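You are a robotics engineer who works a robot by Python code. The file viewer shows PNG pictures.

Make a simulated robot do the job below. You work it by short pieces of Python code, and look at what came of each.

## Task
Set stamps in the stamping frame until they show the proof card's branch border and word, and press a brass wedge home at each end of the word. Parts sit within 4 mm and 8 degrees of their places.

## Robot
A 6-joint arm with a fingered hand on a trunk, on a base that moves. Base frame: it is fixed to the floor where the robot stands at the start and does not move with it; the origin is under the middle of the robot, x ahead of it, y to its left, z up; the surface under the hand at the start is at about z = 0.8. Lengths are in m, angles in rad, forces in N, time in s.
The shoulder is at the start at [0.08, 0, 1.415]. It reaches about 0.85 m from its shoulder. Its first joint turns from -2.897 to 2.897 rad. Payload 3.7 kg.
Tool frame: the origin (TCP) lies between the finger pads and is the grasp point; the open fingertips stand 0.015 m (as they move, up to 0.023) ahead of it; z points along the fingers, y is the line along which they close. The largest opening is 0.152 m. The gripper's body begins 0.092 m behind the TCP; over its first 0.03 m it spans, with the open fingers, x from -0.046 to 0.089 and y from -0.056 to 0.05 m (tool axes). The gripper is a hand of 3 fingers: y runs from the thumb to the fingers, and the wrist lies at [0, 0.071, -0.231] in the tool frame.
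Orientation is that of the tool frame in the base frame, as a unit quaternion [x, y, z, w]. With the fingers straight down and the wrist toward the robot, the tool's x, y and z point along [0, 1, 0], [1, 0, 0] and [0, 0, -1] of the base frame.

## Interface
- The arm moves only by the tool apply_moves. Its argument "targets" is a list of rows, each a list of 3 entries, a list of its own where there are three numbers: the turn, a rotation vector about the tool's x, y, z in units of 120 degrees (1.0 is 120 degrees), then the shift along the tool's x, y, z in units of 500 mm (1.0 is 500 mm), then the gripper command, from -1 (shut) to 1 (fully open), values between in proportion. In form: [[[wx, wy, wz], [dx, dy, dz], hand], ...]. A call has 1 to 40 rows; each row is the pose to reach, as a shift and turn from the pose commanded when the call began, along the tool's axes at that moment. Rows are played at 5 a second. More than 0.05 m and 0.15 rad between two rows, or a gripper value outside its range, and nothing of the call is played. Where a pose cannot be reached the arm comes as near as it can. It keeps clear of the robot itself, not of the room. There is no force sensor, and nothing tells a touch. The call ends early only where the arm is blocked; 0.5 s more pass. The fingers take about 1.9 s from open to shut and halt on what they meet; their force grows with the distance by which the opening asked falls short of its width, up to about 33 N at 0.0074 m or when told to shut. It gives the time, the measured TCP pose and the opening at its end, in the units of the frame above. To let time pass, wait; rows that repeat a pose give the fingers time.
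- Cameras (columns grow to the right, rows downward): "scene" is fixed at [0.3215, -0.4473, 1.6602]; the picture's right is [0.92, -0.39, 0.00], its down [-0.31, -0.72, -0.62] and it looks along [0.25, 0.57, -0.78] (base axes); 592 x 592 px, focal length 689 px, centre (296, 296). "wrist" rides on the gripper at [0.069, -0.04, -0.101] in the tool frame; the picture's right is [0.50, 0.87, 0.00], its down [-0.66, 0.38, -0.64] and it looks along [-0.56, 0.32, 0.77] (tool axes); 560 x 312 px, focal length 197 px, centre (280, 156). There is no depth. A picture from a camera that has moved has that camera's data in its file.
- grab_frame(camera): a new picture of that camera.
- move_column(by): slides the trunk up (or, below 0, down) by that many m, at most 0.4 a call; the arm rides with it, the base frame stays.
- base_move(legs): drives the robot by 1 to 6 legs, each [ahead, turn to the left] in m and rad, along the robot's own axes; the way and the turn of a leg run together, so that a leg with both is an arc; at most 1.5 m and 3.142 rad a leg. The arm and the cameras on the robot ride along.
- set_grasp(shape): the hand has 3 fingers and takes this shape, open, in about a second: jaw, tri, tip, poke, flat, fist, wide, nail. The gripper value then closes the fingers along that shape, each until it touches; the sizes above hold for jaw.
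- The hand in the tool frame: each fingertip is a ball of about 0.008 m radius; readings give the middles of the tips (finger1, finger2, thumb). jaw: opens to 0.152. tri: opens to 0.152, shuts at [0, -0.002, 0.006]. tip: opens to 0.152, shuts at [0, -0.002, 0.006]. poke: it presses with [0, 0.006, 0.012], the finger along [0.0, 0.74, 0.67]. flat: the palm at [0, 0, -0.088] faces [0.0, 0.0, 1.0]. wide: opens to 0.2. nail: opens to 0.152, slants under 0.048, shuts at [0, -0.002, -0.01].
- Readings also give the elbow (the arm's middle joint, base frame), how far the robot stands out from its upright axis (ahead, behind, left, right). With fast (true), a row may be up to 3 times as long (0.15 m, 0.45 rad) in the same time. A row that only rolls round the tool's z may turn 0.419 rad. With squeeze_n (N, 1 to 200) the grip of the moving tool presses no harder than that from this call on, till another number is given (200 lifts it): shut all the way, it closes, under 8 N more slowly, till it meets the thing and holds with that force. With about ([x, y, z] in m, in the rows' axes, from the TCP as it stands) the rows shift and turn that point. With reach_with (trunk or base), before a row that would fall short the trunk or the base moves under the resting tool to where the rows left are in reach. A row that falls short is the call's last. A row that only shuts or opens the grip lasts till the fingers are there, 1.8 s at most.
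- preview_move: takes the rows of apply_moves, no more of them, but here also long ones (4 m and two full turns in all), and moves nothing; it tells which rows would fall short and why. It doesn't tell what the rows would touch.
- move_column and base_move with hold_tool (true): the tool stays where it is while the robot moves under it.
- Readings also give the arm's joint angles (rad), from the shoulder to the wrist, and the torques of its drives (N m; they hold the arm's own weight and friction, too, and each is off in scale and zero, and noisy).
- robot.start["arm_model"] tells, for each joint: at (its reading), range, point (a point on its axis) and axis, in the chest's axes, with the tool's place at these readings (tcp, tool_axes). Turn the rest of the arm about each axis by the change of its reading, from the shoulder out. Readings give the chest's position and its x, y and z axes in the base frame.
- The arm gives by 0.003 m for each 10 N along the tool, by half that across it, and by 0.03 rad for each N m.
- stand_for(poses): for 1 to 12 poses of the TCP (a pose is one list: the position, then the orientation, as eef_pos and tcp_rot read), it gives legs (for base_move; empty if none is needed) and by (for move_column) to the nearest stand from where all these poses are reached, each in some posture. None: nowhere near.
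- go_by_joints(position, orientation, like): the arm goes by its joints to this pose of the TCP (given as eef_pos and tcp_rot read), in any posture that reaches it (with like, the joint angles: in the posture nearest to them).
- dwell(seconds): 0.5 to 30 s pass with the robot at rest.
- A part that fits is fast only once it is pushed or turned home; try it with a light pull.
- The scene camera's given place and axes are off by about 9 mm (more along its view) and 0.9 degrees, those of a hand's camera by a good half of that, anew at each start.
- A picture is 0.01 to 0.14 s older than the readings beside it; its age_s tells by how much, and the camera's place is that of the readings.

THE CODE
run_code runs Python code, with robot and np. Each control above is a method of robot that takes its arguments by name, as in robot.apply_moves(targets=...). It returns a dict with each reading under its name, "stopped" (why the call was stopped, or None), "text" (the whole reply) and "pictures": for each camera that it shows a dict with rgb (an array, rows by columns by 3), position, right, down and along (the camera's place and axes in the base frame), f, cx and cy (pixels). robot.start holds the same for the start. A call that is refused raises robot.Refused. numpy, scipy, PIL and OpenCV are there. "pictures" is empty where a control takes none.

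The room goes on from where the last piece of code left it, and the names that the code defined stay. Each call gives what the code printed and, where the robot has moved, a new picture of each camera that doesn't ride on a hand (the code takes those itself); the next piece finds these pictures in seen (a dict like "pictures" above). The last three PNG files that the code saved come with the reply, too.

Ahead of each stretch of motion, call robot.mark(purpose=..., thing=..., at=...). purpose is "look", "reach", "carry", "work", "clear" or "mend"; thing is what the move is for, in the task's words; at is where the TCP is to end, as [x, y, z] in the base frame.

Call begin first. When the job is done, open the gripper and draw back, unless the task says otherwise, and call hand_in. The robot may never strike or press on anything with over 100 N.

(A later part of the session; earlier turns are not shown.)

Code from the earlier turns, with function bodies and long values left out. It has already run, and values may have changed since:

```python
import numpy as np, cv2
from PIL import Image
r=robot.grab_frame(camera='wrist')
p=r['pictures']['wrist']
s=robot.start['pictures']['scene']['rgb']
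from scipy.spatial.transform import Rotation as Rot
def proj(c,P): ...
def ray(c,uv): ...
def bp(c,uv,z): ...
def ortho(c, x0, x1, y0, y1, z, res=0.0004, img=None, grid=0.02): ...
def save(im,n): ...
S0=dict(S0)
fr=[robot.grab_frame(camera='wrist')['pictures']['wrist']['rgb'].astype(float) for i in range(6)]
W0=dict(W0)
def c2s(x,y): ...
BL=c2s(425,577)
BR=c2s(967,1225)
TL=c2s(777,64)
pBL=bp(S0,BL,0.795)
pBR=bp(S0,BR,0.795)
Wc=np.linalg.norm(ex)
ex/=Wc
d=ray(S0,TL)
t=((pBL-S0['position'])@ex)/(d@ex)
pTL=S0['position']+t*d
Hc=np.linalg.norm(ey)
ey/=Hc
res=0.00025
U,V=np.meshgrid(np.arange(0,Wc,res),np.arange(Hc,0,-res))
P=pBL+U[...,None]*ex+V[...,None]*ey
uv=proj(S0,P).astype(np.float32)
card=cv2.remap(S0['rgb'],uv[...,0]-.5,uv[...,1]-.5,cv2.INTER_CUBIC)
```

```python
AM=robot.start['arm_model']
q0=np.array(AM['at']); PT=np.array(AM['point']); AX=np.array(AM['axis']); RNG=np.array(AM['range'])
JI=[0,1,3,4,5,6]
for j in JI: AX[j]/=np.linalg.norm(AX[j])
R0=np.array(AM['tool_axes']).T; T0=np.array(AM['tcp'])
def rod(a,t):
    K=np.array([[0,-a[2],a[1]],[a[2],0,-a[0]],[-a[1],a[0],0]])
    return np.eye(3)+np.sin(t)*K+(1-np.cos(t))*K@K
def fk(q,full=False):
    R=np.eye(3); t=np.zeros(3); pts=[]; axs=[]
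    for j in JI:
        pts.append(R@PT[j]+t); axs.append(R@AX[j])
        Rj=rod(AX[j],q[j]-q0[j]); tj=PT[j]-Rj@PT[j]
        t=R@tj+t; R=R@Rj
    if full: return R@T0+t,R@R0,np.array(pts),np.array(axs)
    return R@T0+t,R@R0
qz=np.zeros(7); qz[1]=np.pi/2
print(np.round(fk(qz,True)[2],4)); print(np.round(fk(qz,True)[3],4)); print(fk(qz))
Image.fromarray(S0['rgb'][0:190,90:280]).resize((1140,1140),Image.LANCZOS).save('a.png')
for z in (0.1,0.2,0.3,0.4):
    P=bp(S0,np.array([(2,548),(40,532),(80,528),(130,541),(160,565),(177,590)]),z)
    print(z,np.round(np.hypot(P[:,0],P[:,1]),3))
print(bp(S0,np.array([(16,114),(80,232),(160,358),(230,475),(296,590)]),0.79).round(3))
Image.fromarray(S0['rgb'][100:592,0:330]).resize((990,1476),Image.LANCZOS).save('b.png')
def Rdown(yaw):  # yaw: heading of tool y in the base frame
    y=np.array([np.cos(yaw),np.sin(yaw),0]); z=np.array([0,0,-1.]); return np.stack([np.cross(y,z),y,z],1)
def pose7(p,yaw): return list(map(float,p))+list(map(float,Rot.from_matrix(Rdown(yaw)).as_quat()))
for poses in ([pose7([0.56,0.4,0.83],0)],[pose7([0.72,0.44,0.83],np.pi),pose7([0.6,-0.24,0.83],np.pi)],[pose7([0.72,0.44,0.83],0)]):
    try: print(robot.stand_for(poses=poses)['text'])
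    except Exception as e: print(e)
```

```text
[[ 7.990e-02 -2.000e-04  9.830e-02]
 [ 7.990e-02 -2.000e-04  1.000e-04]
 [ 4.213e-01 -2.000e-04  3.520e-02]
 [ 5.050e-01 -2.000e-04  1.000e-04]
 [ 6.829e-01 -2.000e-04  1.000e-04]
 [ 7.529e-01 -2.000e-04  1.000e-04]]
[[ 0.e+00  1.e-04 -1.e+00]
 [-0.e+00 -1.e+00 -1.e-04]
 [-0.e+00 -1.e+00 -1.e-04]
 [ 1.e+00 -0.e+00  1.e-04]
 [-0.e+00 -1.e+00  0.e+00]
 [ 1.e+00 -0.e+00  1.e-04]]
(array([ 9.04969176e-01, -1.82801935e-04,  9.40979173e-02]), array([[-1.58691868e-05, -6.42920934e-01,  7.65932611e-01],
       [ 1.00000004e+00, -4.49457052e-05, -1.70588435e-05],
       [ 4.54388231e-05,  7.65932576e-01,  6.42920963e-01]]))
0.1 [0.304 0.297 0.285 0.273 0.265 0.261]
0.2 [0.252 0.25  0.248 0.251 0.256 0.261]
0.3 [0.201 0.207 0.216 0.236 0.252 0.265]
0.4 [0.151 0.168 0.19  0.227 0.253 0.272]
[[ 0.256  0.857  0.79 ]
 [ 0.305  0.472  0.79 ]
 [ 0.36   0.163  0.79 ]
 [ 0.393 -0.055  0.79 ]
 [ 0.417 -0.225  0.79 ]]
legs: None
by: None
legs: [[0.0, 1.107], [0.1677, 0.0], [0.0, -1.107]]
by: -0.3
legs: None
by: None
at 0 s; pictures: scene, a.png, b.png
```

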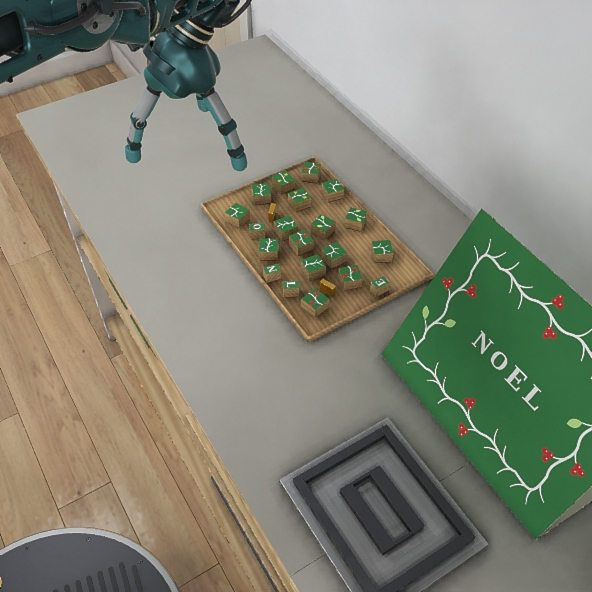

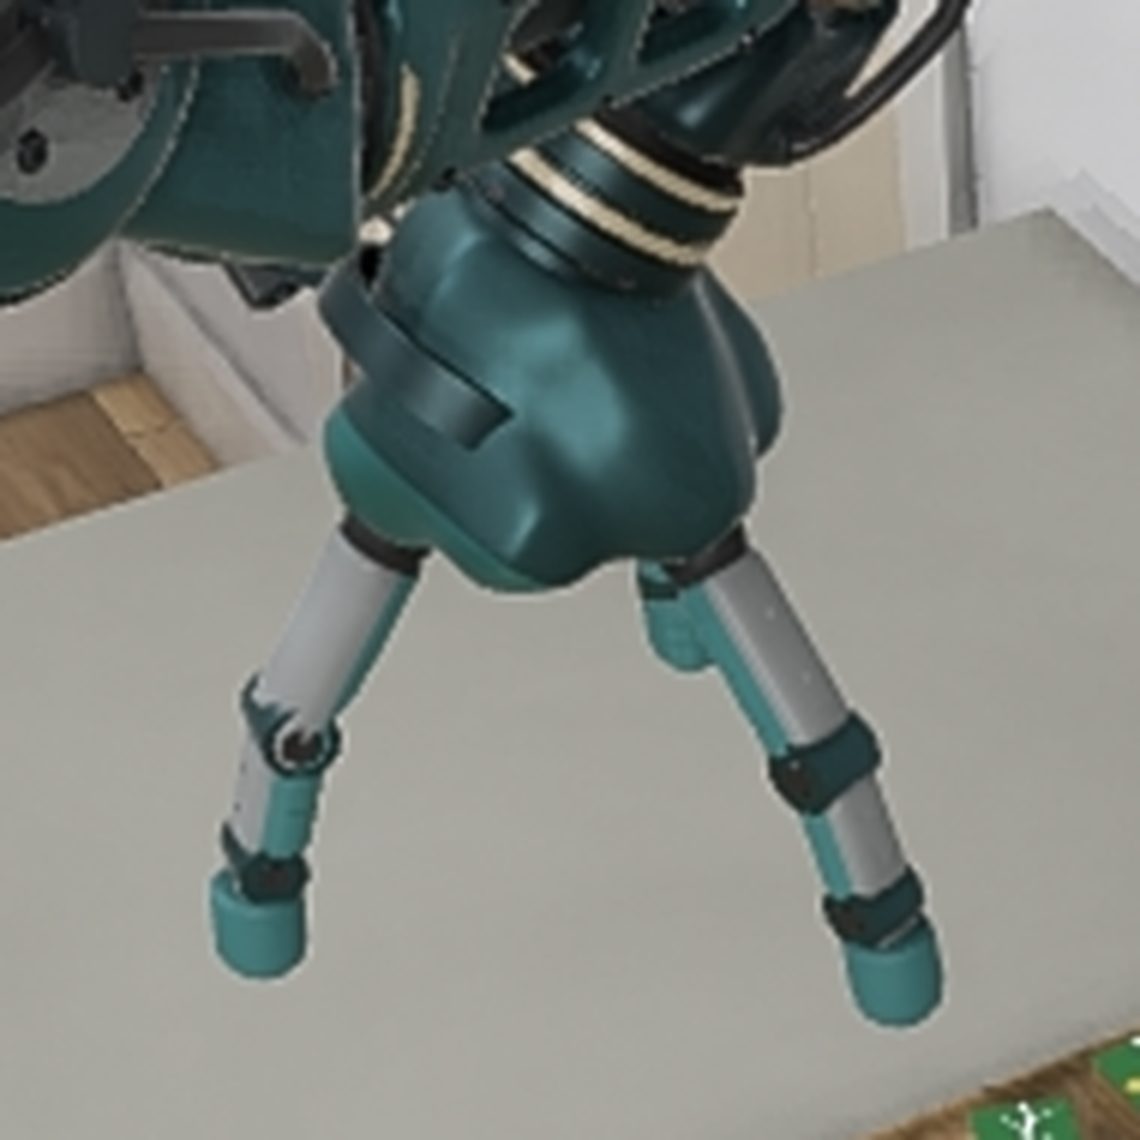

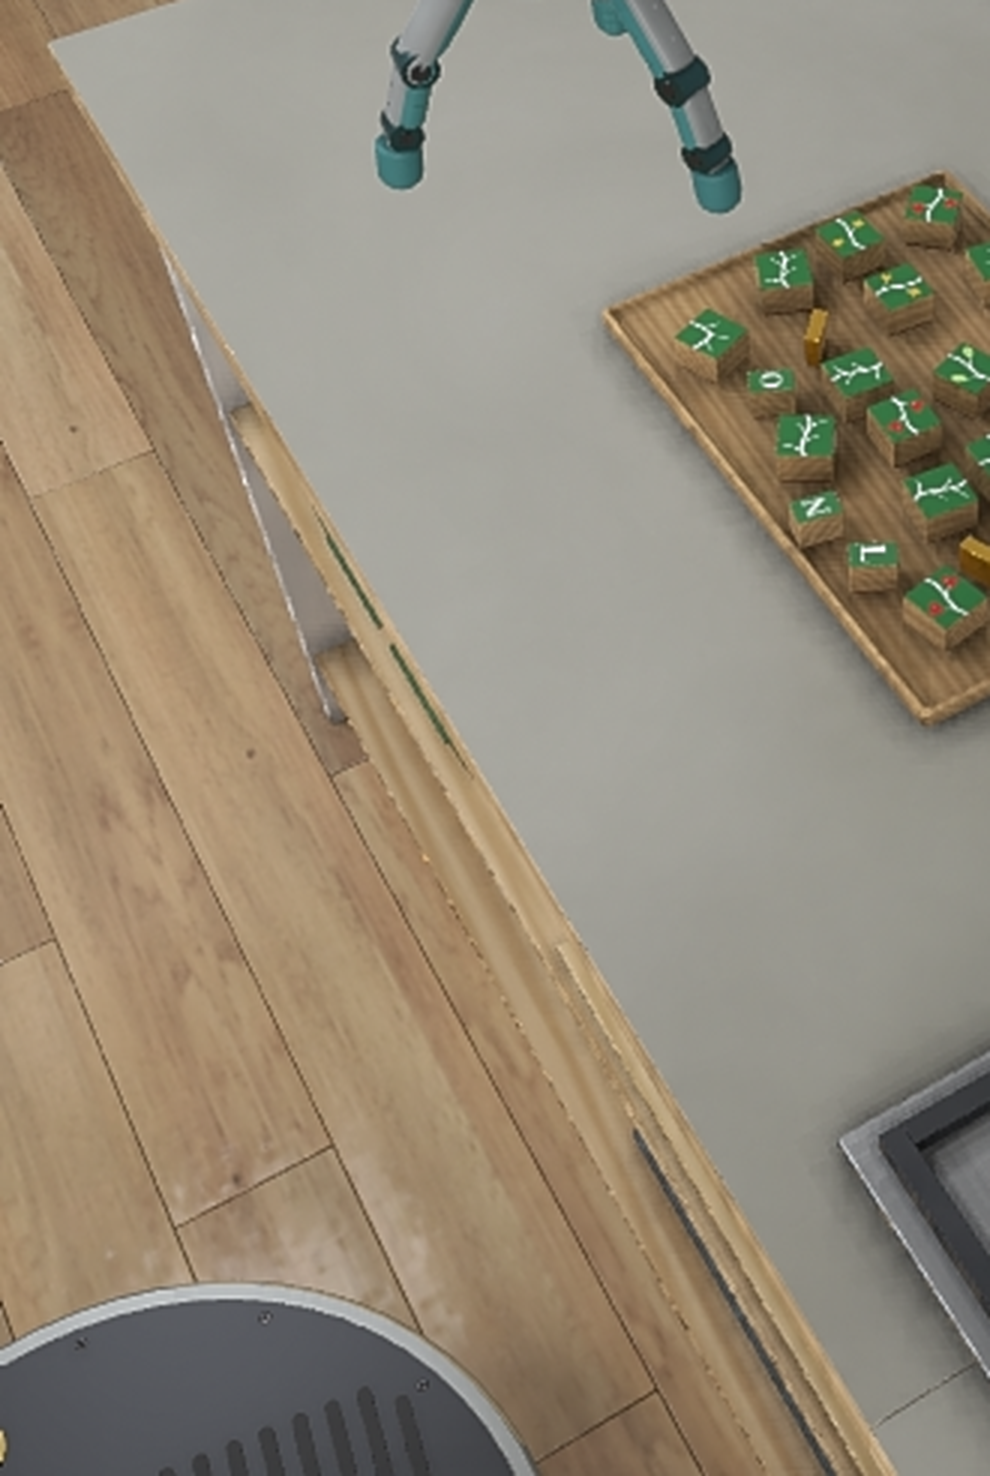

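```python
def toolpose(r): return np.array(r['eef_pos']),Rot.from_quat(r['tcp_rot']).as_matrix()
P,R=toolpose(robot.start)
tips=P+np.array(robot.start['fingertips'])@R.T
def big(c,k,box=None):
    im=c['rgb']
    if box is None: box=(0,0,im.shape[1],im.shape[0])
    x0,y0,x1,y1=box
    return cv2.resize(im[y0:y1,x0:x1],None,fx=k,fy=k,interpolation=cv2.INTER_CUBIC)
def sph(im,c,Pc,rad,k,o=(0,0),col=(255,0,0)):
    d=Pc-c['position']; d/=np.linalg.norm(d); a=np.cross(d,[0.3,0.2,1]); a/=np.linalg.norm(a); b=np.cross(d,a)
    t=np.linspace(0,2*np.pi,40); Q=Pc+rad*(np.cos(t)[:,None]*a+np.sin(t)[:,None]*b)
    cv2.polylines(im,[np.round((proj(c,Q)-o)*k).astype(np.int32)],True,col,1)
im=big(W0,3)
for t in tips: sph(im,W0,t,0.008,3)
save(im,'a.png')
im=big(S0,8,(110,70,260,190))
for t in tips: sph(im,S0,t,0.008,8,(110,70))
save(im,'b.png')

# analytic IK in the chest frame (elbow up branch), tool z down
LA=np.hypot(0.3414,0.0351); LB=np.hypot(0.6829-0.4213,0.0351); A0=np.arctan2(0.0351,0.3414); B0=-np.arctan2(0.0351,0.6829-0.4213)
Rz_=fk(qz)[1]; WT=Rz_.T@(np.array([0.6829,-0.0002,0.0001])-fk(qz)[0])
def ik(p,R):
    w=p+R@WT-np.array([0.0799,-0.0002,0.0001])
    h=np.hypot(w[0],w[1]); D=np.hypot(h,w[2]); az=np.arctan2(w[1],w[0])
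    c=(D*D-LA*LA-LB*LB)/(2*LA*LB)
    if abs(c)>1: return None
    bend=np.arccos(c); ea=np.arctan2(w[2],h)+np.arctan2(LB*np.sin(bend),LA+LB*np.cos(bend)); eb=ea-bend
    return az,ea,eb,bend
for j,dq in((1,0.1),(3,0.1),(5,0.1)):
    q=qz.copy(); q[j]+=dq; print(j,fk(q,True)[2][[2,4,5]].round(3).tolist())
print(WT,RNG)
```

```text
1 [[0.416, -0.0, 0.069], [0.68, -0.0, 0.06], [0.75, -0.0, 0.067]]
3 [[0.421, -0.0, 0.035], [0.685, -0.0, 0.026], [0.755, -0.0, 0.033]]
5 [[0.421, -0.0, 0.035], [0.683, -0.0, 0.0], [0.753, -0.0, 0.007]]
[-1.79451629e-05  7.07768559e-02 -2.30523255e-01] [[-2.86234  2.86234]
 [-1.15192  2.16421]
 [ 0.       0.     ]
 [ 0.03491  2.56563]
 [-2.86234  2.86234]
 [-2.00713  0.95993]
 [-3.00197  3.00197]]
at 0 s; pictures: a.png, b.png
```

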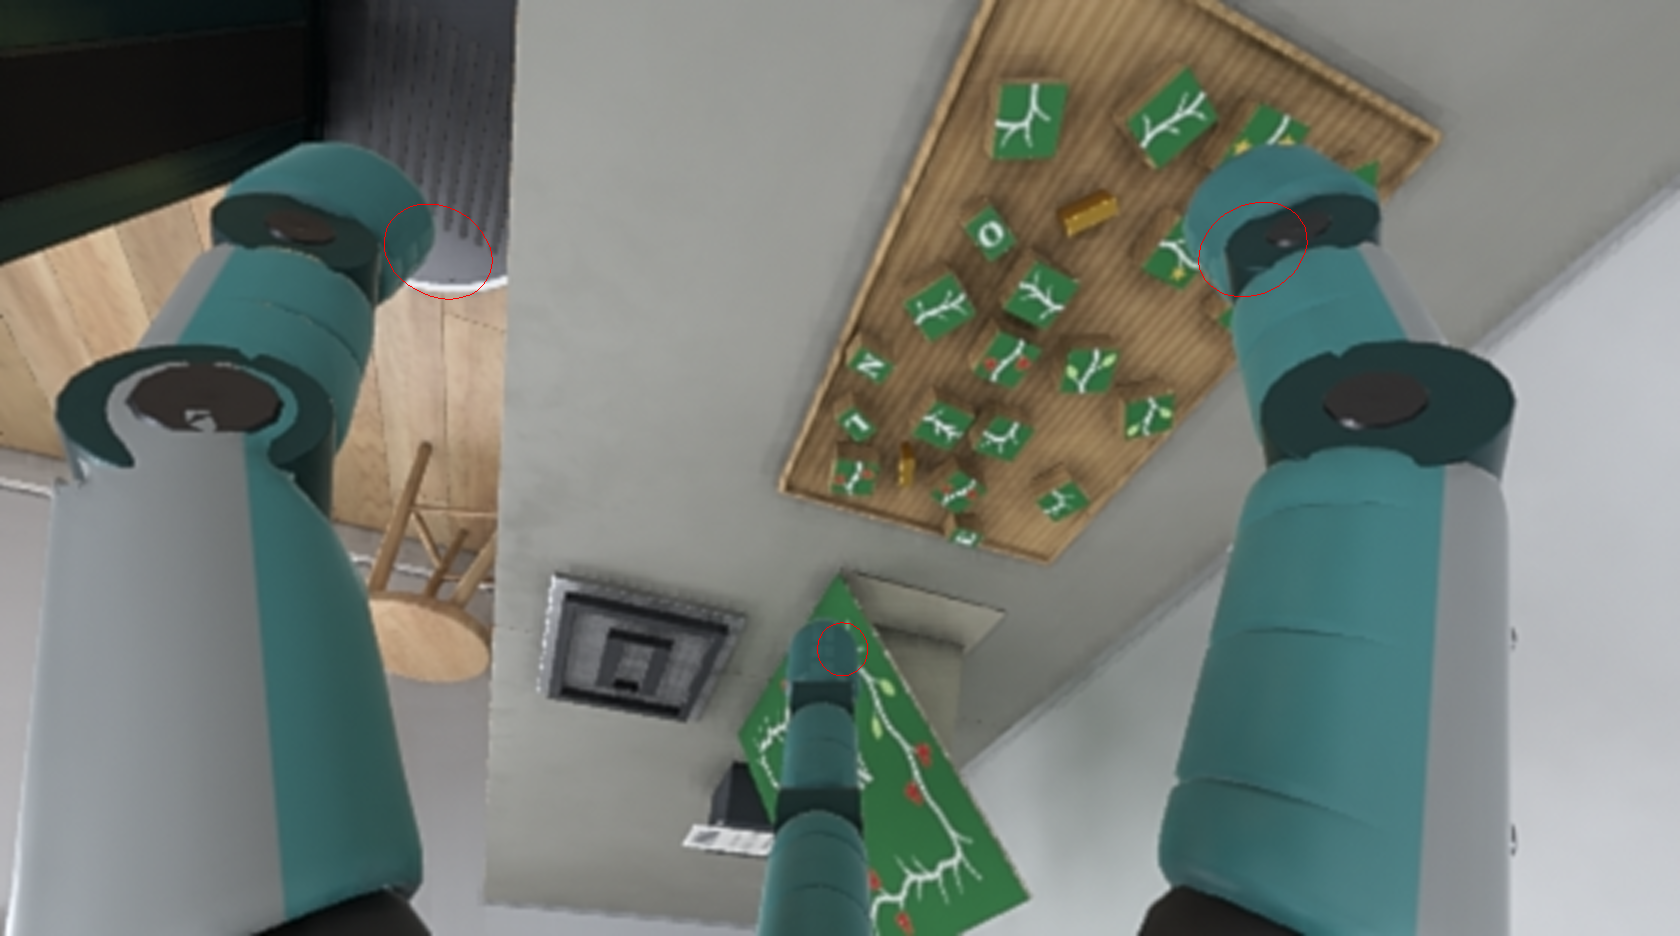

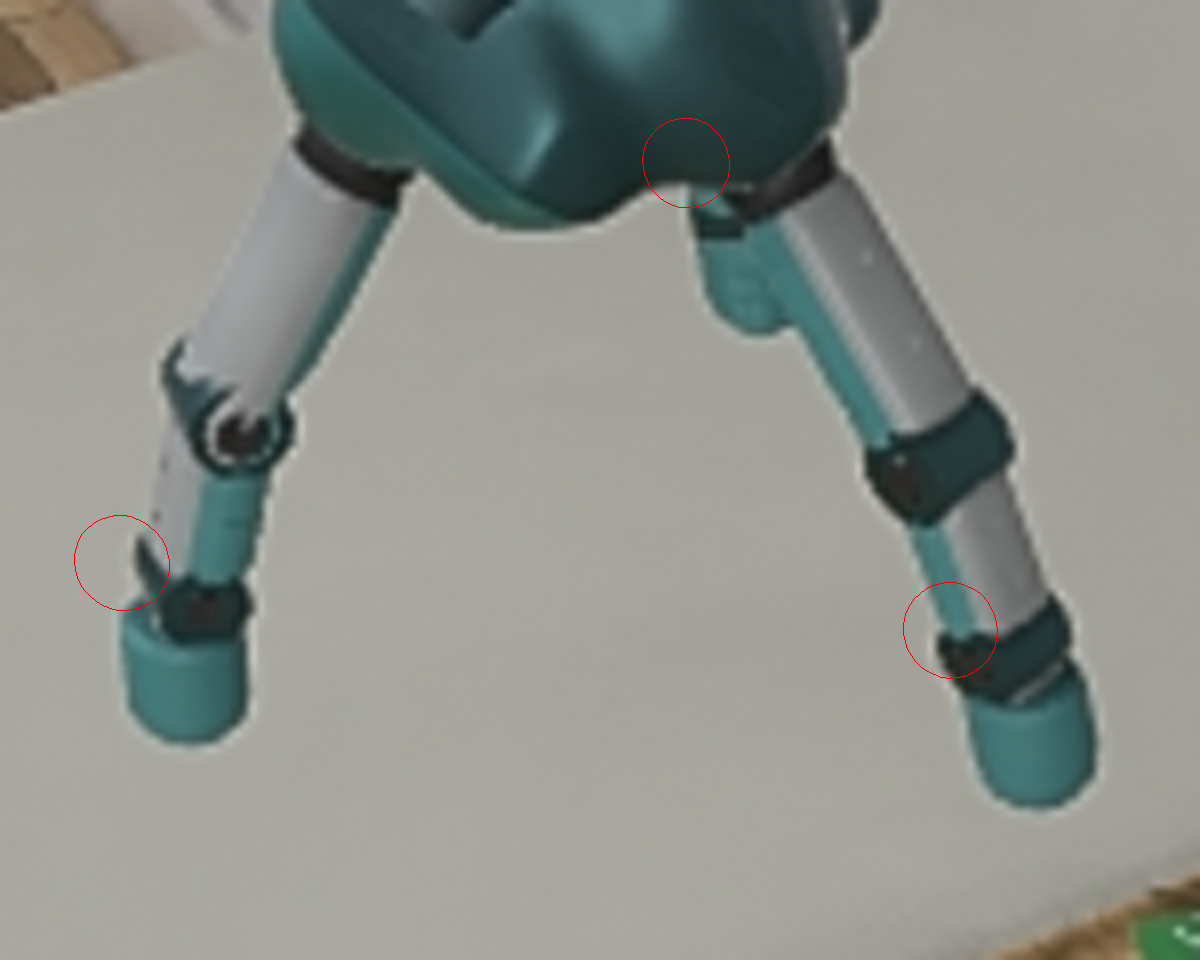

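```python
from scipy.optimize import least_squares
def adj(c,d):
    # d: 3 shift (camera axes), 3 turn (camera axes)
    M=np.stack([c['right'],c['down'],c['along']],1)
    U_,_,Vt=np.linalg.svd(M); M=U_@Vt
    M2=M@Rot.from_rotvec(d[3:6]).as_matrix()
    o=dict(c); o['position']=c['position']+M@d[:3]; o['right'],o['down'],o['along']=M2.T
    return o
# tile centres read off the two rectified pictures (0.22 mm/px)
names=['B1','C1','F1','C2','E','S1','S2','F2','C3','B2','P1','W1','P2','B3','P3','W2','B4','C4','O','P4','N','L']
a_px=[(142,287),(408,213),(778,186),(1160,158),(1460,330),(160,545),(402,502),(753,459),(1055,503),(1298,487),(222,764),(452,762),(652,728),(840,677),(1106,696),(1325,684),(1413,820),(371,1024),(595,942),(808,934),(1036,994),(1226,927)]
b_px={'F1':(770,150),'C2':(1172,125),'E':(1488,300),'F2':(746,430),'C3':(1064,480),'B2':(1322,465),'P1':(185,743),'W1':(428,738),'P2':(640,709),'B3':(840,660),'P3':(1118,681),'W2':(1335,672),'B4':(1444,812),'C4':(345,1015),'O':(580,932),'P4':(804,922),'N':(1047,991),'L':(1248,917)}
uvS={n:proj(S0,[0.79-y*0.00022,0.46-x*0.00022,0.825]) for n,(x,y) in zip(names,a_px)}
uvW={n:proj(W0,[0.78-y*0.00022,0.49-x*0.00022,0.825]) for n,(x,y) in b_px.items()}
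tipS={2:np.array([110+187/8,70+688/8]),1:np.array([110+1035/8,70+750/8]),0:np.array([110+755/8,70+282/8])}
def res(x):
    cs=adj(S0,x[:6]); cw=adj(W0,x[6:12]); z=x[12]; r=[]
    for n in uvW:
        if n[0]=='W': continue
        r+=list((bp(cs,uvS[n],z)-bp(cw,uvW[n],z))[:2]/0.001)
    for i in tipS: r+=list((proj(cs,tips[i])-tipS[i])/1.0)
    r+=list((proj(cw,tips[1])-np.array([824/3,652/3]))/1.5)
    r+=list(x[:3]/0.009)+list(x[3:6]/0.016)+list(x[6:9]/0.005)+list(x[9:12]/0.009)+[(z-0.828)/0.02]
    return np.array(r)
sol=least_squares(res,np.r_[np.zeros(12),0.825]); print(sol.x.round(4),sol.cost)
CS=adj(S0,sol.x[:6]); CW=adj(W0,sol.x[6:12]); zt=sol.x[12]
for n in names: print(n,bp(CS,uvS[n],zt).round(4))
print(bp(CS,np.array([(16,114),(80,232),(160,358),(230,475),(296,590)]),zt-0.028).round(3))
print(bp(CW,np.array([(518,10),(505,300),(497,550),(487,890)])/3,zt-0.028).round(3))
rimS=np.array([(2,1338),(60,1308),(140,1288),(220,1282),(320,1294),(420,1336),(490,1400),(535,1470)])/3+[0,100]
rimW=np.array([(412,286),(460,291),(503,286)])/3
for z in (0.1,0.15,0.2,0.25,0.3):
    print(z,bp(CS,rimS,z)[:,:2].round(3).tolist(),bp(CW,rimW,z)[:,:2].round(3).tolist())
im=big(W0,3)
for t in tips: sph(im,CW,t,0.008,3)
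save(im,'a.png')
```

```text
[-0.0077 -0.0039  0.0064  0.018  -0.0063  0.0025  0.0051  0.001   0.0072
 -0.0018  0.004   0.0024  0.8304] 6.5497508488240435
B1 [0.7263 0.4651 0.8304]
C1 [0.7423 0.4049 0.8304]
F1 [0.7477 0.3212 0.8304]
C2 [0.7532 0.2352 0.8304]
E [0.7146 0.1678 0.8304]
S1 [0.6689 0.4609 0.8304]
S2 [0.6781 0.406  0.8304]
F2 [0.6871 0.3267 0.8304]
C3 [0.677  0.2586 0.8304]
B2 [0.6802 0.204  0.8304]
P1 [0.6201 0.4466 0.8304]
W1 [0.6202 0.3945 0.8304]
P2 [0.6276 0.3493 0.8304]
B3 [0.6387 0.3069 0.8304]
P3 [0.6341 0.247  0.8304]
W2 [0.6365 0.1978 0.8304]
B4 [0.6063 0.178  0.8304]
C4 [0.5621 0.4127 0.8304]
O [0.5801 0.3621 0.8304]
P4 [0.5817 0.314  0.8304]
N [0.5682 0.2626 0.8304]
L [0.5829 0.2199 0.8304]
[[ 0.249  0.898  0.802]
 [ 0.3    0.501  0.802]
 [ 0.355  0.187  0.802]
 [ 0.389 -0.032  0.802]
 [ 0.412 -0.201  0.802]]
[[ 0.334  0.328  0.802]
 [ 0.355  0.176  0.802]
 [ 0.392 -0.068  0.802]
 [ 0.548 -1.093  0.802]]
0.1 [[-0.088, 0.344], [-0.044, 0.35], [0.015, 0.341], [0.073, 0.322], [0.141, 0.282], [0.203, 0.221], [0.238, 0.154], [0.255, 0.093]] [[0.003, -0.362], [0.081, -0.329], [0.148, -0.279]]
0.15 [[-0.075, 0.319], [-0.032, 0.324], [0.025, 0.316], [0.08, 0.297], [0.147, 0.259], [0.207, 0.2], [0.241, 0.135], [0.257, 0.076]] [[0.025, -0.326], [0.099, -0.294], [0.162, -0.246]]
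0.2 [[-0.062, 0.294], [-0.021, 0.299], [0.035, 0.291], [0.088, 0.273], [0.152, 0.236], [0.21, 0.178], [0.244, 0.116], [0.259, 0.059]] [[0.046, -0.289], [0.116, -0.258], [0.177, -0.213]]
0.25 [[-0.049, 0.268], [-0.009, 0.274], [0.044, 0.266], [0.096, 0.249], [0.158, 0.213], [0.214, 0.157], [0.246, 0.097], [0.261, 0.042]] [[0.068, -0.252], [0.134, -0.223], [0.191, -0.18]]
0.3 [[-0.036, 0.243], [0.003, 0.249], [0.054, 0.241], [0.104, 0.224], [0.164, 0.19], [0.218, 0.136], [0.249, 0.078], [0.263, 0.025]] [[0.089, -0.215], [0.152, -0.187], [0.206, -0.147]]
at 0 s; pictures: a.png
```

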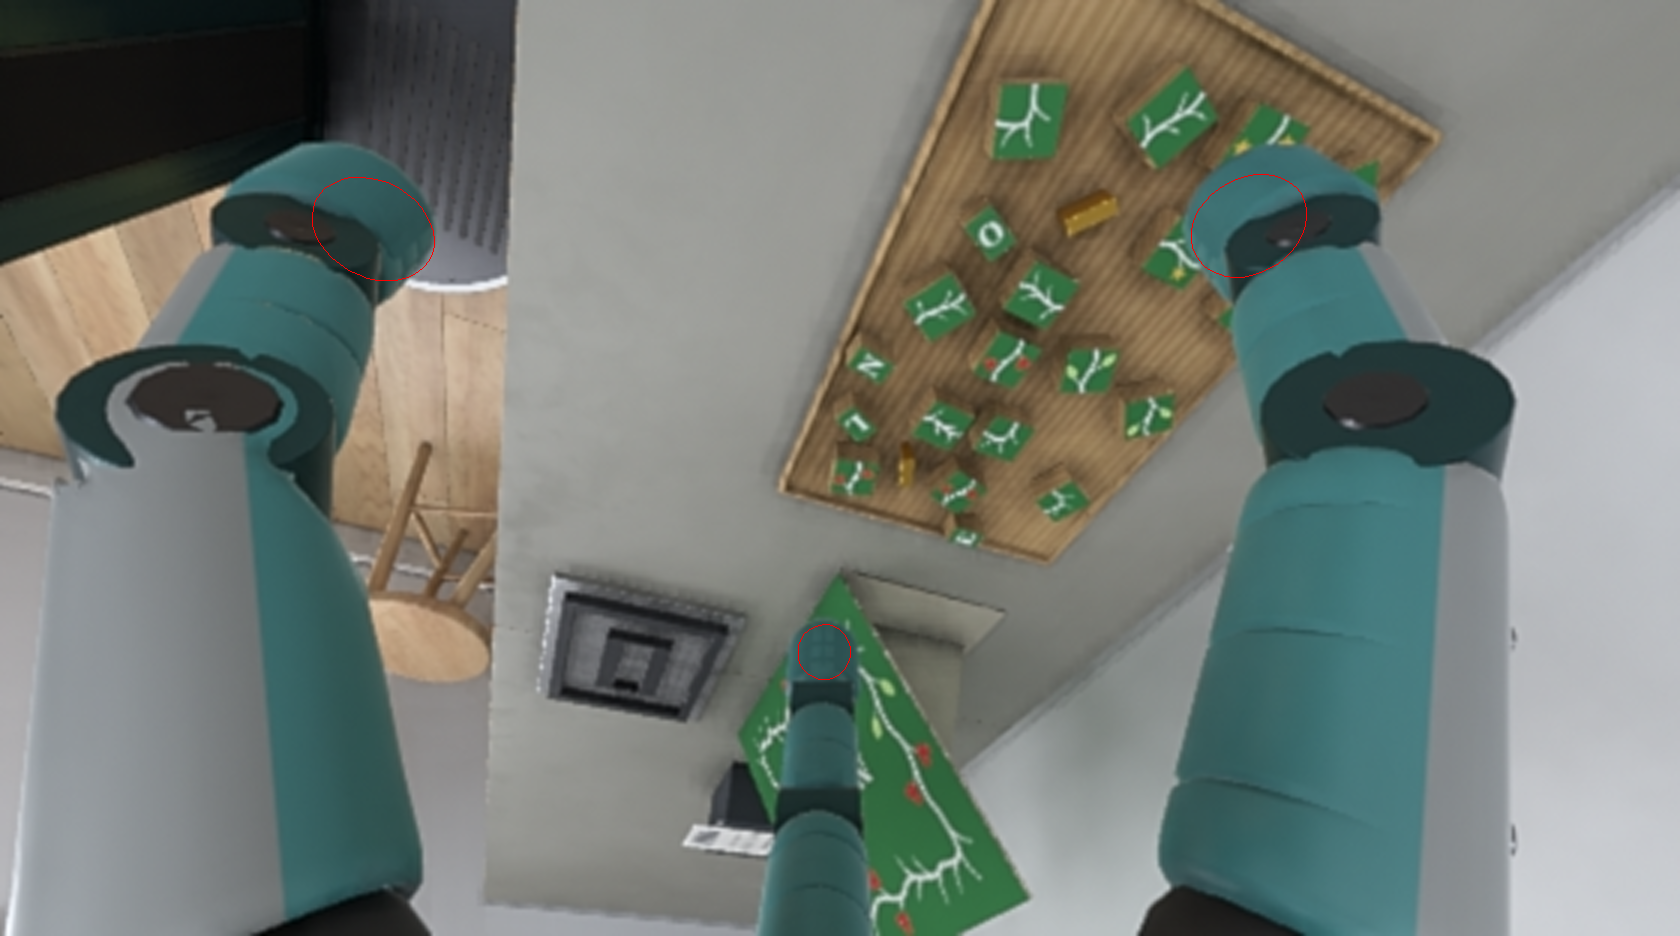

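```python
print('cabinet foot',bp(CS,np.array([(345/3,100+720/3),(720/3,100+1470/3),(530/3,100+1120/3)]),0.0).round(3))
print('wall',bp(CS,np.array([(266,35),(370,122),(470,208)]),0.802).round(3), bp(CW,np.array([(1490,345),(1220,550),(975,765)])/3,0.802).round(3))
fc=np.array([c2s(160,1022),c2s(435,860),c2s(707,1208),c2s(410,1402)])
print('frame inner',bp(CS,fc,0.817).round(4))
def Rzz(a): return np.array([[np.cos(a),-np.sin(a),0],[np.sin(a),np.cos(a),0],[0,0,1]])
Rq0=fk(qz)[1]
def ikfull(p,R,branch=-1):
    """chest frame. returns q (7) or None; elbow as the arm has it (down, or nearly straight)"""
    w=p+R@WT-np.array([0.0799,-0.0002,0.0001])
    h=np.hypot(w[0],w[1]); D=np.hypot(h,w[2]); az=np.arctan2(w[1],w[0])
    c=(D*D-LA*LA-LB*LB)/(2*LA*LB)
    if abs(c)>1: return None
    bend=np.arccos(c); ea=np.arctan2(w[2],h)-np.arctan2(LB*np.sin(bend),LA+LB*np.cos(bend))
    q=np.zeros(7); q[0]=-az; q[1]=np.pi/2+ea-A0; q[3]=bend+A0-B0
    e=q[1]-np.pi/2+q[3]
    Rf=Rzz(az)@rod(np.array([0,-1.,0]),e)
    M=Rf.T@R@Rq0.T     # = Rx(q5) Ry(-q6) Rx(q7)
    a,b,c_=Rot.from_matrix(M).as_euler('XYX')
    if branch<0: q[4],q[5],q[6]=a,-b,c_
    else: q[4],q[5],q[6]=(a+2*np.pi)%(2*np.pi)-np.pi,b,(c_+2*np.pi)%(2*np.pi)-np.pi
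    return q
def okq(q,m=0.04): return q is not None and all(RNG[j,0]+m<=q[j]<=RNG[j,1]-m for j in JI)
def tochest(p,R,st):
    Rb=Rzz(st[2]); return Rb.T@(np.asarray(p)-np.array([st[0],st[1],st[3]])),Rb.T@R
def elbow(q,st): return Rzz(st[2])@fk(q,True)[2][2]+np.array([st[0],st[1],st[3]])
q=ikfull(*tochest([0.6,0.2,0.83],Rdown(2.2),(0.07,0.17,0.14,1.2))); print(q,fk(q),tochest([0.6,0.2,0.83],Rdown(2.2),(0.07,0.17,0.14,1.2)))
pts={'B1':(0.726,0.465),'C1':(0.742,0.405),'F1':(.748,.321),'C2':(.753,.235),'E':(.715,.168),'P1':(.62,.447),'B3':(.639,.307),'C4':(.562,.413),'N':(.568,.263),'B4':(.606,.178),'cTL':(.59,-.083),'cTR':(.609,-.209),'cBL':(.495,-.097),'cBR':(.514,-.223),'word':(.552,-.153)}
for zs in (1.12,1.2,1.28):
    st=(0.07,0.17,0.145,zs); print('shoulder z',zs,' yaw 0..350 step 10; digit = elbow height over table in 3cm')
    for n,(x,y) in pts.items():
        s=''
        for yw in range(0,360,10):
            q=ikfull(*tochest([x,y,0.832],Rdown(np.radians(yw)),st))
            s+= str(min(9,max(0,int((elbow(q,st)[2]-0.8)/0.03)))) if okq(q) else '.'
        print('%5s'%n,s)
```

```text
cabinet foot [[0.285 0.889 0.   ]
 [0.382 0.071 0.   ]
 [0.331 0.407 0.   ]]
wall [[0.838 0.979 0.802]
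 [0.909 0.581 0.802]
 [0.958 0.282 0.802]] [[ 0.924  0.467  0.802]
 [ 0.942  0.245  0.802]
 [ 1.024 -0.202  0.802]]
frame inner [[ 0.4743 -0.087   0.817 ]
 [ 0.5988 -0.0679  0.817 ]
 [ 0.623  -0.2262  0.817 ]
 [ 0.4971 -0.2434  0.817 ]]
[-0.0442947   0.50016228  0.          1.77733537 -0.6507621  -1.86178594
 -2.34271899] (array([ 0.52891525, -0.04427808, -0.36993824]), array([[-8.82758796e-01, -4.69826559e-01,  2.04933769e-04],
       [-4.69826542e-01,  8.82758752e-01, -8.81957597e-05],
       [-1.39470373e-04, -1.74138899e-04, -1.00000004e+00]])) (array([ 0.52900077, -0.04425137, -0.37      ]), array([[-0.88270735, -0.46992311,  0.        ],
       [-0.46992311,  0.88270735,  0.        ],
       [ 0.        ,  0.        , -1.        ]]))
shoulder z 1.12  yaw 0..350 step 10; digit = elbow height over table in 3cm
   B1 ................7766..66779.........
   C1 ..............876666..66678.........
   F1 ............8766555..5556678........
   C2 ..........97665555..55556679........
    E .........65544443...3444455.........
   P1 ..............443333...333344.......
   B3 ..............33222..22233..........
   C4 .................222...222..........
    N ....................................
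   B4 ..............221...12..............
  cTL .........33322...23333..............
  cTR ......7665555...5555667.............
  cBL ............1...11..................
  cBR ......444333...3333444..............
 word .......433333...333334..............
shoulder z 1.2  yaw 0..350 step 10; digit = elbow height over table in 3cm
   B1 .................988..889...........
   C1 ................9887.78889..........
   F1 .............987777..777889.........
   C2 ............887766..667788..........
    E ........887666555..5556667789.......
   P1 ...........776655555...55555667.....
   B3 ...........55544444..4444455........
   C4 ..............444433...334444.......
    N .............33333...33333..........
   B4 ...........443333...333344..........
  cTL .......5554444...4444555............
  cTR .......9877666.6667789..............
  cBL ........33333...33333...............
  cBR ...7766655555..555556677............
 word .....66555444...44455566............
shoulder z 1.28  yaw 0..350 step 10; digit = elbow height over table in 3cm
   B1 ....................................
   C1 ...................9.9..............
   F1 ...............9999..999............
   C2 ..............9999..9999............
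    E ..........99888777.77788999.........
   P1 ...........9988877777.7777788899....
   B3 .........8877766666..6666677788.....
   C4 ............76666655..555666667.....
    N ...........65555555..5555556........
   B4 .........66665555..555556666........
  cTL ..999887777666..6666777788999.......
  cTR .........99998.89999................
  cBL ......66555555..55555666............
  cBR ...9998877777..777788899............
 word ..999887777666.666777788999.........
at 0 s; pictures: none, as the robot has not moved
```

```python
from scipy.spatial.transform import Slerp
LAST=dict(robot.start); HAND=1.0; LOG=[]; VIEWS=[]
def note_(r):
    global LAST
    LAST=r; LOG.append({k:v for k,v in r.items() if k!='pictures'})
    return r
def stance(r=None):
    r=r or LAST; c=r['chest position']; a=r['chest axes'][0]
    return (c[0],c[1],np.arctan2(a[1],a[0]),c[2])
def cur():
    return toolpose(LAST)
def yaw_of(R): return np.degrees(np.arctan2(R[1,1],R[0,1]))
def rows_of(path,ref=None):
    p0,R0_=ref or cur(); rows=[]
    for p,R,h in path:
        w=Rot.from_matrix(R0_.T@R).as_rotvec()/np.radians(120); d=R0_.T@(np.asarray(p)-p0)/0.5
        rows.append([[float(v) for v in w],[float(v) for v in d],float(h)])
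    return rows
def show(r):
    P,R=toolpose(r)
    print('t',r['clock'],'stopped',r['stopped'],'pos',P,'yaw %.2f'%yaw_of(R),'z',R[:,2].round(3),'w',r['grip_width'],'tips',r['fingertips'],'q',r['joint angles'],'chest',r['chest position'])
def play(path,**kw):
    global HAND
    r=note_(robot.apply_moves(targets=rows_of(path),**kw)); HAND=path[-1][2]; show(r); return r
def ease(n):
    t=np.arange(1,n+1)/n
    return 0.5*t+0.5*(t*t*(3-2*t))
def line(a,b,vp=0.035,vr=0.12,nmin=1):
    (p0,R0_,h0),(p1,R1,h1)=a,b
    rv=Rot.from_matrix(R0_.T@R1).as_rotvec()
    n=max(nmin,int(np.ceil(1.25*max(np.linalg.norm(np.subtract(p1,p0))/vp,np.linalg.norm(rv)/vr))))
    return [(np.asarray(p0)+(np.asarray(p1)-p0)*s,R0_@Rot.from_rotvec(rv*s).as_matrix(),h0+(h1-h0)*s) for s in ease(n)]
def check(path,st=None,m=0.02):
    st=st or stance(); qs=[]; bad=[]
    for i,(p,R,h) in enumerate(path):
        q=ikfull(*tochest(p,R,st)); qs.append(q)
        if not okq(q,m): bad.append(i)
    return bad,qs
def snap(tag,n=1):
    fr=[robot.grab_frame(camera='wrist')['pictures']['wrist'] for i in range(n)]
    c=dict(fr[-1]); c['rgb']=np.mean([f['rgb'] for f in fr],0).round().astype(np.uint8)
    c['tag']=tag; c['tool']=cur(); c['tips']=np.array(LAST['fingertips']); c['q']=LAST['joint angles']; VIEWS.append(c); return c
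W0['tag']='start'; W0['tool']=toolpose(robot.start); W0['tips']=np.array(robot.start['fingertips']); VIEWS.append(W0)
def hv(w): return float(np.clip(2*w/0.152-1,-1,1))
tgt=(np.array([0.56,0.30,1.07]),Rdown(np.radians(-125)),hv(0.05))
path=line((*cur(),1.0),tgt,vr=0.14)
bad,qs=check(path); print(len(path),bad); 
for q in qs: print(None if q is None else q.round(2))
print(robot.preview_move(targets=rows_of(path))['text'])
for st in [(0,0,1.41,1.415),(0.026,0.163,1.41,1.415),(0.026,0.163,0.145,1.415),(0.07,0.17,0.145,1.415)]: print(ikfull(*tochest(tgt[0],tgt[1],st)).round(2))
```

```text
20 [0, 1, 2, 3, 4, 5, 6]
[-0.62  1.18  0.    0.41  0.49 -2.11  0.82]
[-0.61  1.14  0.    0.49  0.54 -2.12  0.92]
[-0.59  1.11  0.    0.57  0.58 -2.11  1.02]
[-0.58  1.08  0.    0.64  0.63 -2.1   1.13]
[-0.56  1.04  0.    0.71  0.67 -2.07  1.24]
[-0.55  1.01  0.    0.79  0.7  -2.04  1.36]
[-0.54  0.98  0.    0.86  0.73 -2.    1.48]
[-0.52  0.95  0.    0.93  0.74 -1.95  1.6 ]
[-0.51  0.92  0.    0.99  0.74 -1.9   1.72]
[-0.5   0.89  0.    1.06  0.73 -1.84  1.84]
[-0.5   0.87  0.    1.11  0.71 -1.79  1.95]
[-0.49  0.84  0.    1.17  0.68 -1.74  2.06]
[-0.49  0.82  0.    1.21  0.64 -1.69  2.17]
[-0.49  0.81  0.    1.25  0.59 -1.64  2.28]
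[-0.49  0.79  0.    1.29  0.54 -1.6   2.38]
[-0.49  0.78  0.    1.31  0.48 -1.57  2.47]
[-0.49  0.77  0.    1.33  0.43 -1.54  2.56]
[-0.5   0.77  0.    1.35  0.37 -1.51  2.63]
[-0.5   0.76  0.    1.36  0.33 -1.5   2.7 ]
[-0.5   0.76  0.    1.36  0.29 -1.48  2.76]
would fall short: row 3, 4, 5, 6, 7, 8, 9, 10, 11, 12, 13, 14, 15, 16, 17, 18, 19, 20 (row 3: joint 3 at its end (1 is at the shoulder); short by 0.003 m and 0.087 rad; another posture of the arm reaches the last pose; with reach_with the robot looks for a place from which the rows are in reach)
fingertips at the last pose, as now bent (base frame): [[0.595, 0.223, 1.064], [0.476, 0.307, 1.064], [0.608, 0.368, 1.064]]
[ 1.1   0.86  0.    1.16  0.4  -1.44  2.56]
[ 1.41  0.7   0.    1.49  0.56 -1.72  2.4 ]
[-0.02  0.55  0.    1.8   0.49 -1.79  2.59]
[-0.02  0.45  0.    1.99  0.5  -1.87  2.64]
at 0 s; pictures: scene
```

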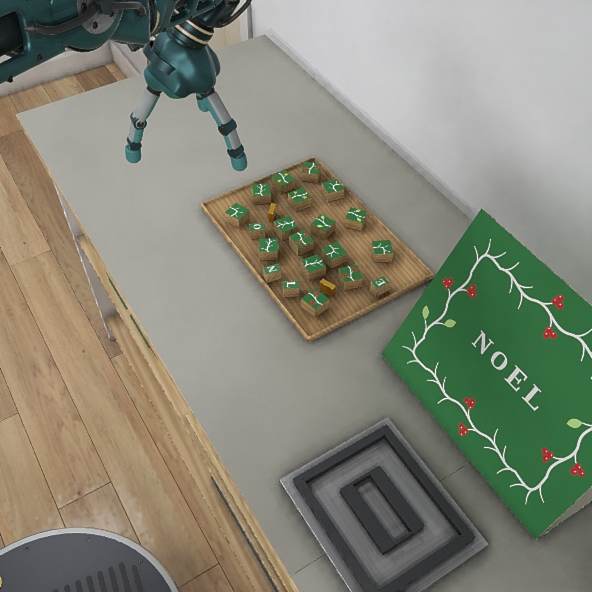

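```python
pA=np.array([0.61,0.29,1.12]); RA=Rdown(np.radians(-130))
qA=ikfull(*tochest(pA,RA,stance())); print(qA.round(2))
for st in [(0,0,1.41,1.415),(0.026,0.163,1.41,1.415),(0.026,0.163,0.145,1.415),(0.07,0.17,0.145,1.415)]: print(ikfull(*tochest(pA,RA,st)).round(2))
robot.mark(purpose='reach',thing='stamps in the tray',at=[0.61,0.29,1.12])
r=note_(robot.go_by_joints(position=list(map(float,pA)),orientation=list(map(float,Rot.from_matrix(RA).as_quat())),like=list(map(float,qA))))
print(r['text'])
c=snap('A',3); save(big(c,3),'a.png')
```

```text
[-0.45  0.94  0.    1.17  0.27 -1.47  2.79]
[ 1.13  1.08  0.    0.87  0.38 -1.36  2.58]
[ 1.42  0.9   0.    1.27  0.52 -1.67  2.45]
[ 0.01  0.74  0.    1.63  0.46 -1.79  2.64]
[ 0.01  0.64  0.    1.85  0.48 -1.9   2.7 ]
clock: 2.8
eef_pos: [0.6107, 0.2904, 1.1206]
tcp_rot: [0.939, -0.344, 0.001, 0.0]
grip_width: 0.1519
shape: jaw
fingertips: [[0.0728, 0.042, 0.0059], [-0.073, 0.0419, 0.0061], [-0.0003, -0.0839, 0.0056]]
joint angles: [-0.454, 0.946, 0.0, 1.173, 0.264, -1.466, 2.786]
joint torques: [-0.46, 16.92, -0.67, 4.2, 0.3, 0.53, -0.28]
elbow: [0.3461, 0.1279, 1.2431]
trunk travel left (down, up): [-0.775, 0.065]
robot x, y, heading: [-0.004, -0.0007, 0.001]
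stands out: [0.719, 0.268, 0.368, 0.304]
chest position: [-0.0006, -0.001, 1.4145]
chest axes: [[1.0, 0.0, 0.0], [0.0, 1.0, -0.0001], [0.0, 0.0001, 1.0]]
at 3 s; pictures: scene, a.png
```

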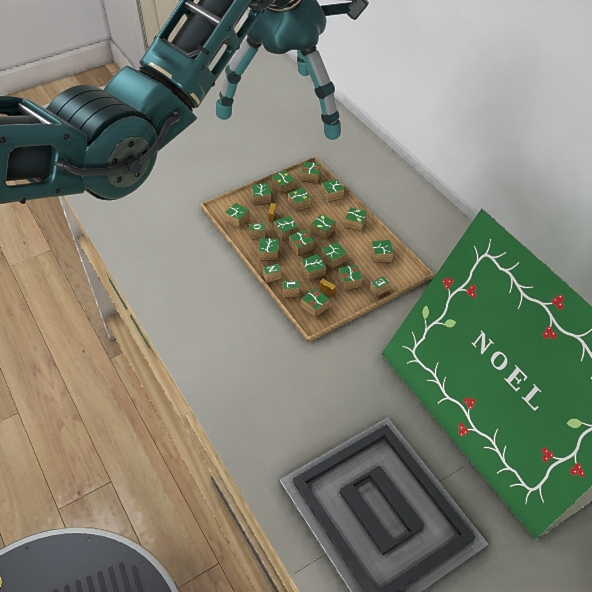

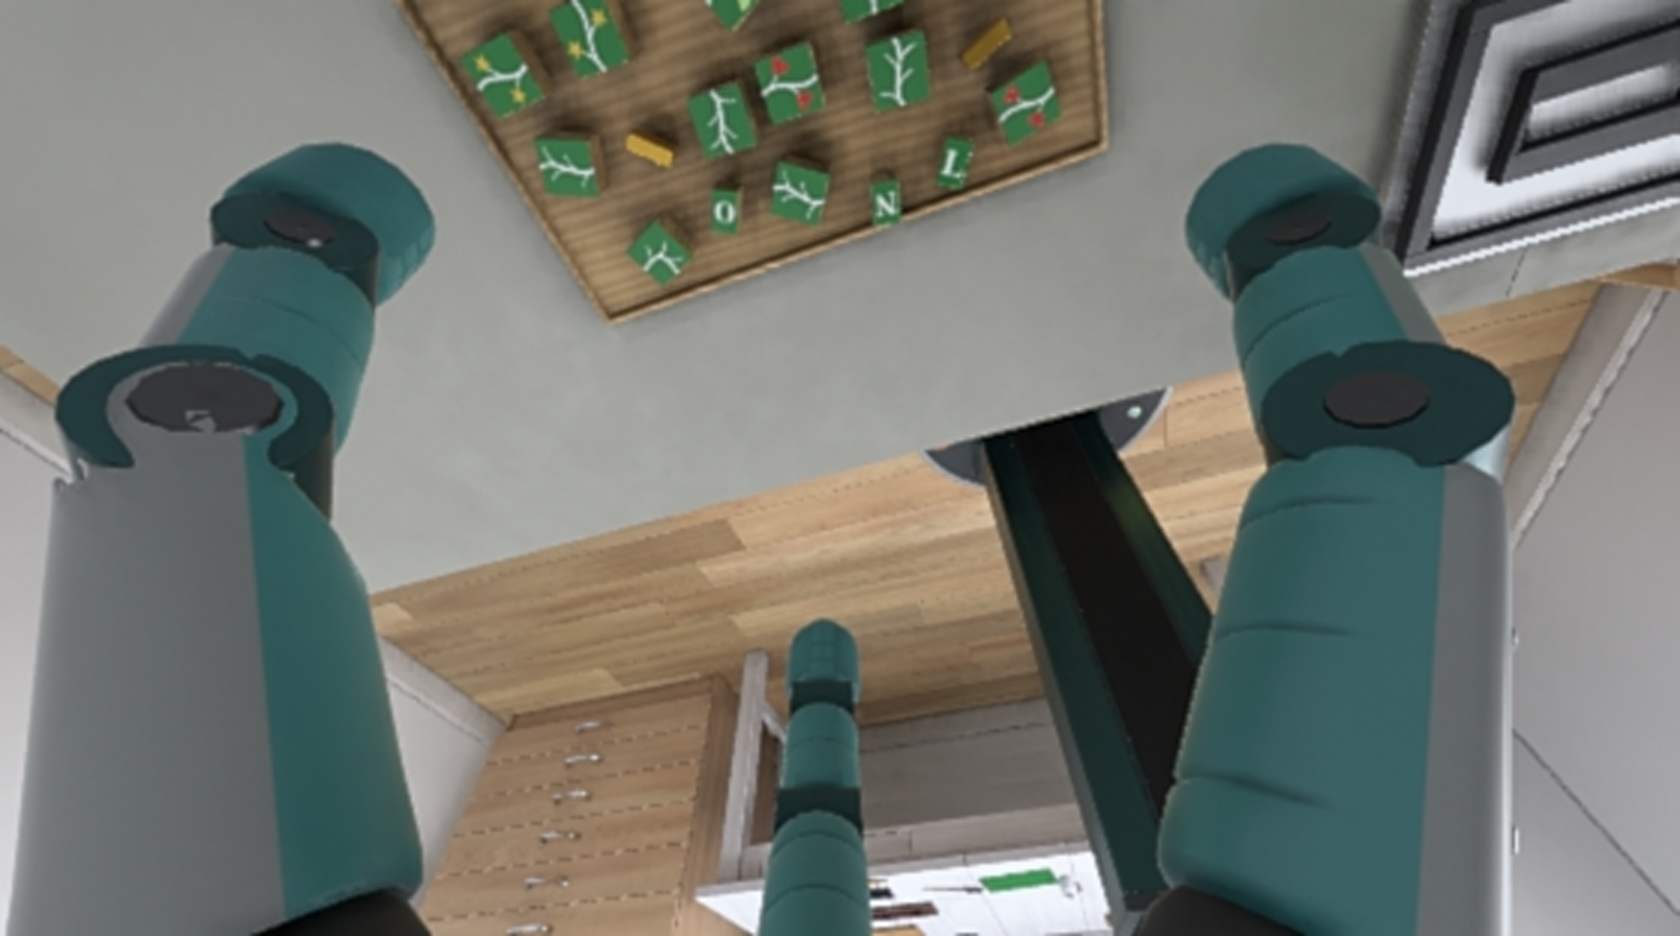

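```python
SV=[dict(S0,tool=toolpose(robot.start),tips=np.array(robot.start['fingertips']))]
SV.append(dict(seen['scene'],tool=cur(),tips=np.array(LAST['fingertips'])))
r=note_(robot.base_move(legs=[[0,1.41],[0.165,0],[0,-1.265]],hold_tool=True))
print(r['text'])
```

```text
clock: 28.8
eef_pos: [0.6095, 0.294, 1.1192]
tcp_rot: [0.941, -0.339, 0.002, 0.001]
grip_width: 0.1519
shape: jaw
fingertips: [[0.0728, 0.042, 0.0059], [-0.073, 0.0419, 0.0061], [-0.0003, -0.0839, 0.0056]]
joint angles: [0.035, 0.745, 0.0, 1.62, 0.461, -1.791, 2.63]
joint torques: [-0.11, 14.05, -0.84, 4.01, 0.37, 0.46, -0.19]
elbow: [0.3573, 0.2133, 1.1899]
trunk travel left (down, up): [-0.776, 0.064]
robot x, y, heading: [0.023, 0.1689, 0.168]
stands out: [0.704, 0.268, 0.304, 0.304]
chest position: [0.024, 0.1651, 1.4145]
chest axes: [[0.9863, 0.1652, -0.0001], [-0.1652, 0.9863, 0.0], [0.0001, 0.0, 1.0]]
at 29 s; pictures: scene
```

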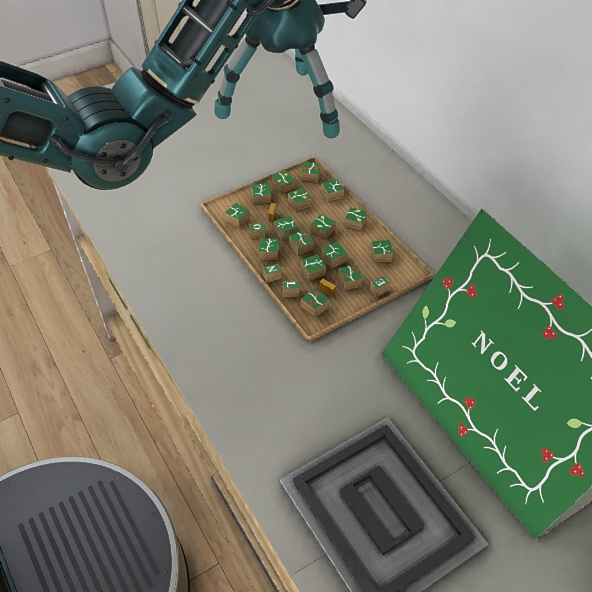

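```python
sc=seen['scene']; save(big(sc,4,(60,420,330,592)),'a.png')
for z in (0.05,0.1,0.2,0.24):
    Q=bp(CS,np.array([(188,588),(184,560),(178,570),(170,525)]),z); print(z,np.hypot(Q[:,0]-0.024,Q[:,1]-0.165).round(3),Q[:,:2].round(3).tolist())
```

```text
0.05 [0.257 0.26  0.241 0.271] [[0.274, 0.106], [0.284, 0.169], [0.265, 0.153], [0.278, 0.261]]
0.1 [0.262 0.261 0.244 0.265] [[0.275, 0.089], [0.285, 0.15], [0.266, 0.134], [0.279, 0.239]]
0.2 [0.277 0.268 0.255 0.259] [[0.278, 0.055], [0.287, 0.112], [0.27, 0.098], [0.281, 0.196]]
0.24 [0.283 0.272 0.26  0.259] [[0.279, 0.042], [0.288, 0.097], [0.271, 0.083], [0.282, 0.178]]
at 29 s; pictures: a.png
```

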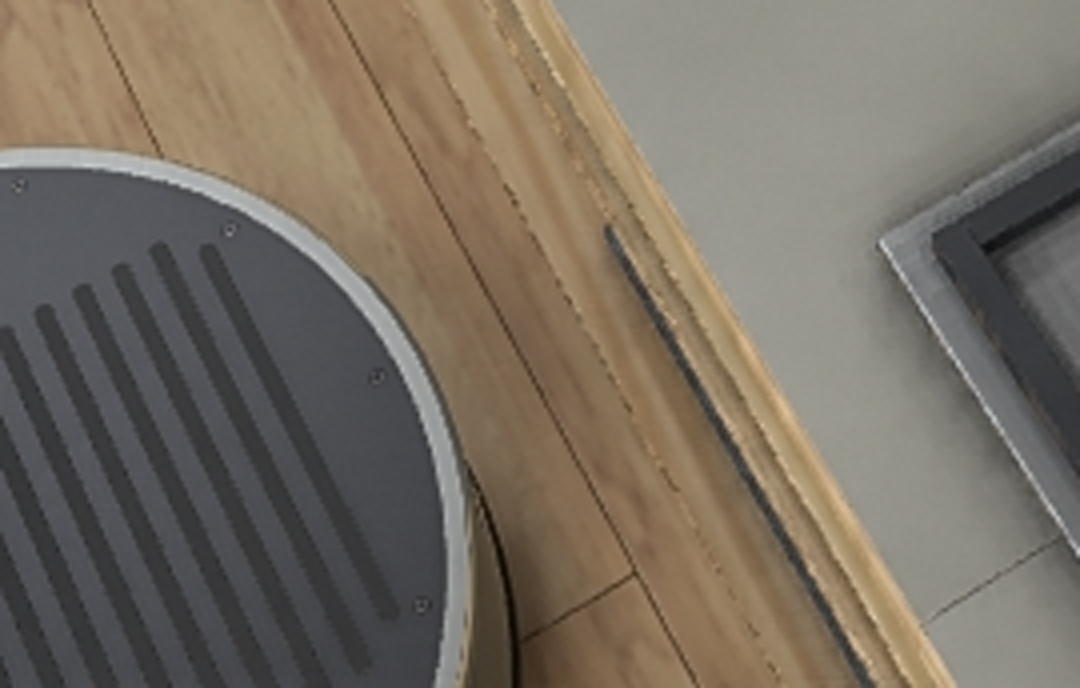

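```python
robot.mark(purpose='reach',thing='stamps in the tray',at=[0.656,0.302,0.94])
r=note_(robot.base_move(legs=[[0.047,0]])); show(r)
c=snap('B',3); save(big(c,3),'a.png')
r=note_(robot.move_column(by=-0.18)); show(r); print(r['text'])
c=snap('C',3); save(big(c,3),'b.png')
```

```text
t 30.4 stopped None pos [0.6579 0.3011 1.1199] yaw -129.62 z [ 0.001 -0.004 -1.   ] w 0.1519 tips [[0.0728, 0.042, 0.0059], [-0.073, 0.0419, 0.0061], [-0.0003, -0.0839, 0.0056]] q [0.035, 0.745, 0.0, 1.62, 0.461, -1.789, 2.63] chest [0.072, 0.1735, 1.4159]
t 33.1 stopped None pos [0.658  0.3009 0.9416] yaw -129.62 z [ 0.003 -0.003 -1.   ] w 0.1519 tips [[0.0728, 0.042, 0.0059], [-0.073, 0.0419, 0.0061], [-0.0003, -0.0839, 0.0056]] q [0.035, 0.747, 0.0, 1.62, 0.461, -1.789, 2.63] chest [0.0704, 0.1736, 1.2365]
clock: 33.1
eef_pos: [0.658, 0.3009, 0.9416]
tcp_rot: [0.941, -0.339, 0.002, 0.001]
grip_width: 0.1519
shape: jaw
fingertips: [[0.0728, 0.042, 0.0059], [-0.073, 0.0419, 0.0061], [-0.0003, -0.0839, 0.0056]]
joint angles: [0.035, 0.747, 0.0, 1.62, 0.461, -1.789, 2.63]
joint torques: [-0.49, 14.24, -0.37, 3.15, 0.35, 0.58, -0.28]
elbow: [0.4026, 0.2211, 1.0067]
trunk travel left (down, up): [-0.596, 0.244]
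robot x, y, heading: [0.0732, 0.1744, 0.167]
stands out: [0.704, 0.268, 0.304, 0.304]
chest position: [0.0704, 0.1736, 1.2365]
chest axes: [[0.9862, 0.1656, 0.0], [-0.1656, 0.9862, 0.0], [0.0, 0.0, 1.0]]
at 33 s; pictures: scene, a.png, b.png
```

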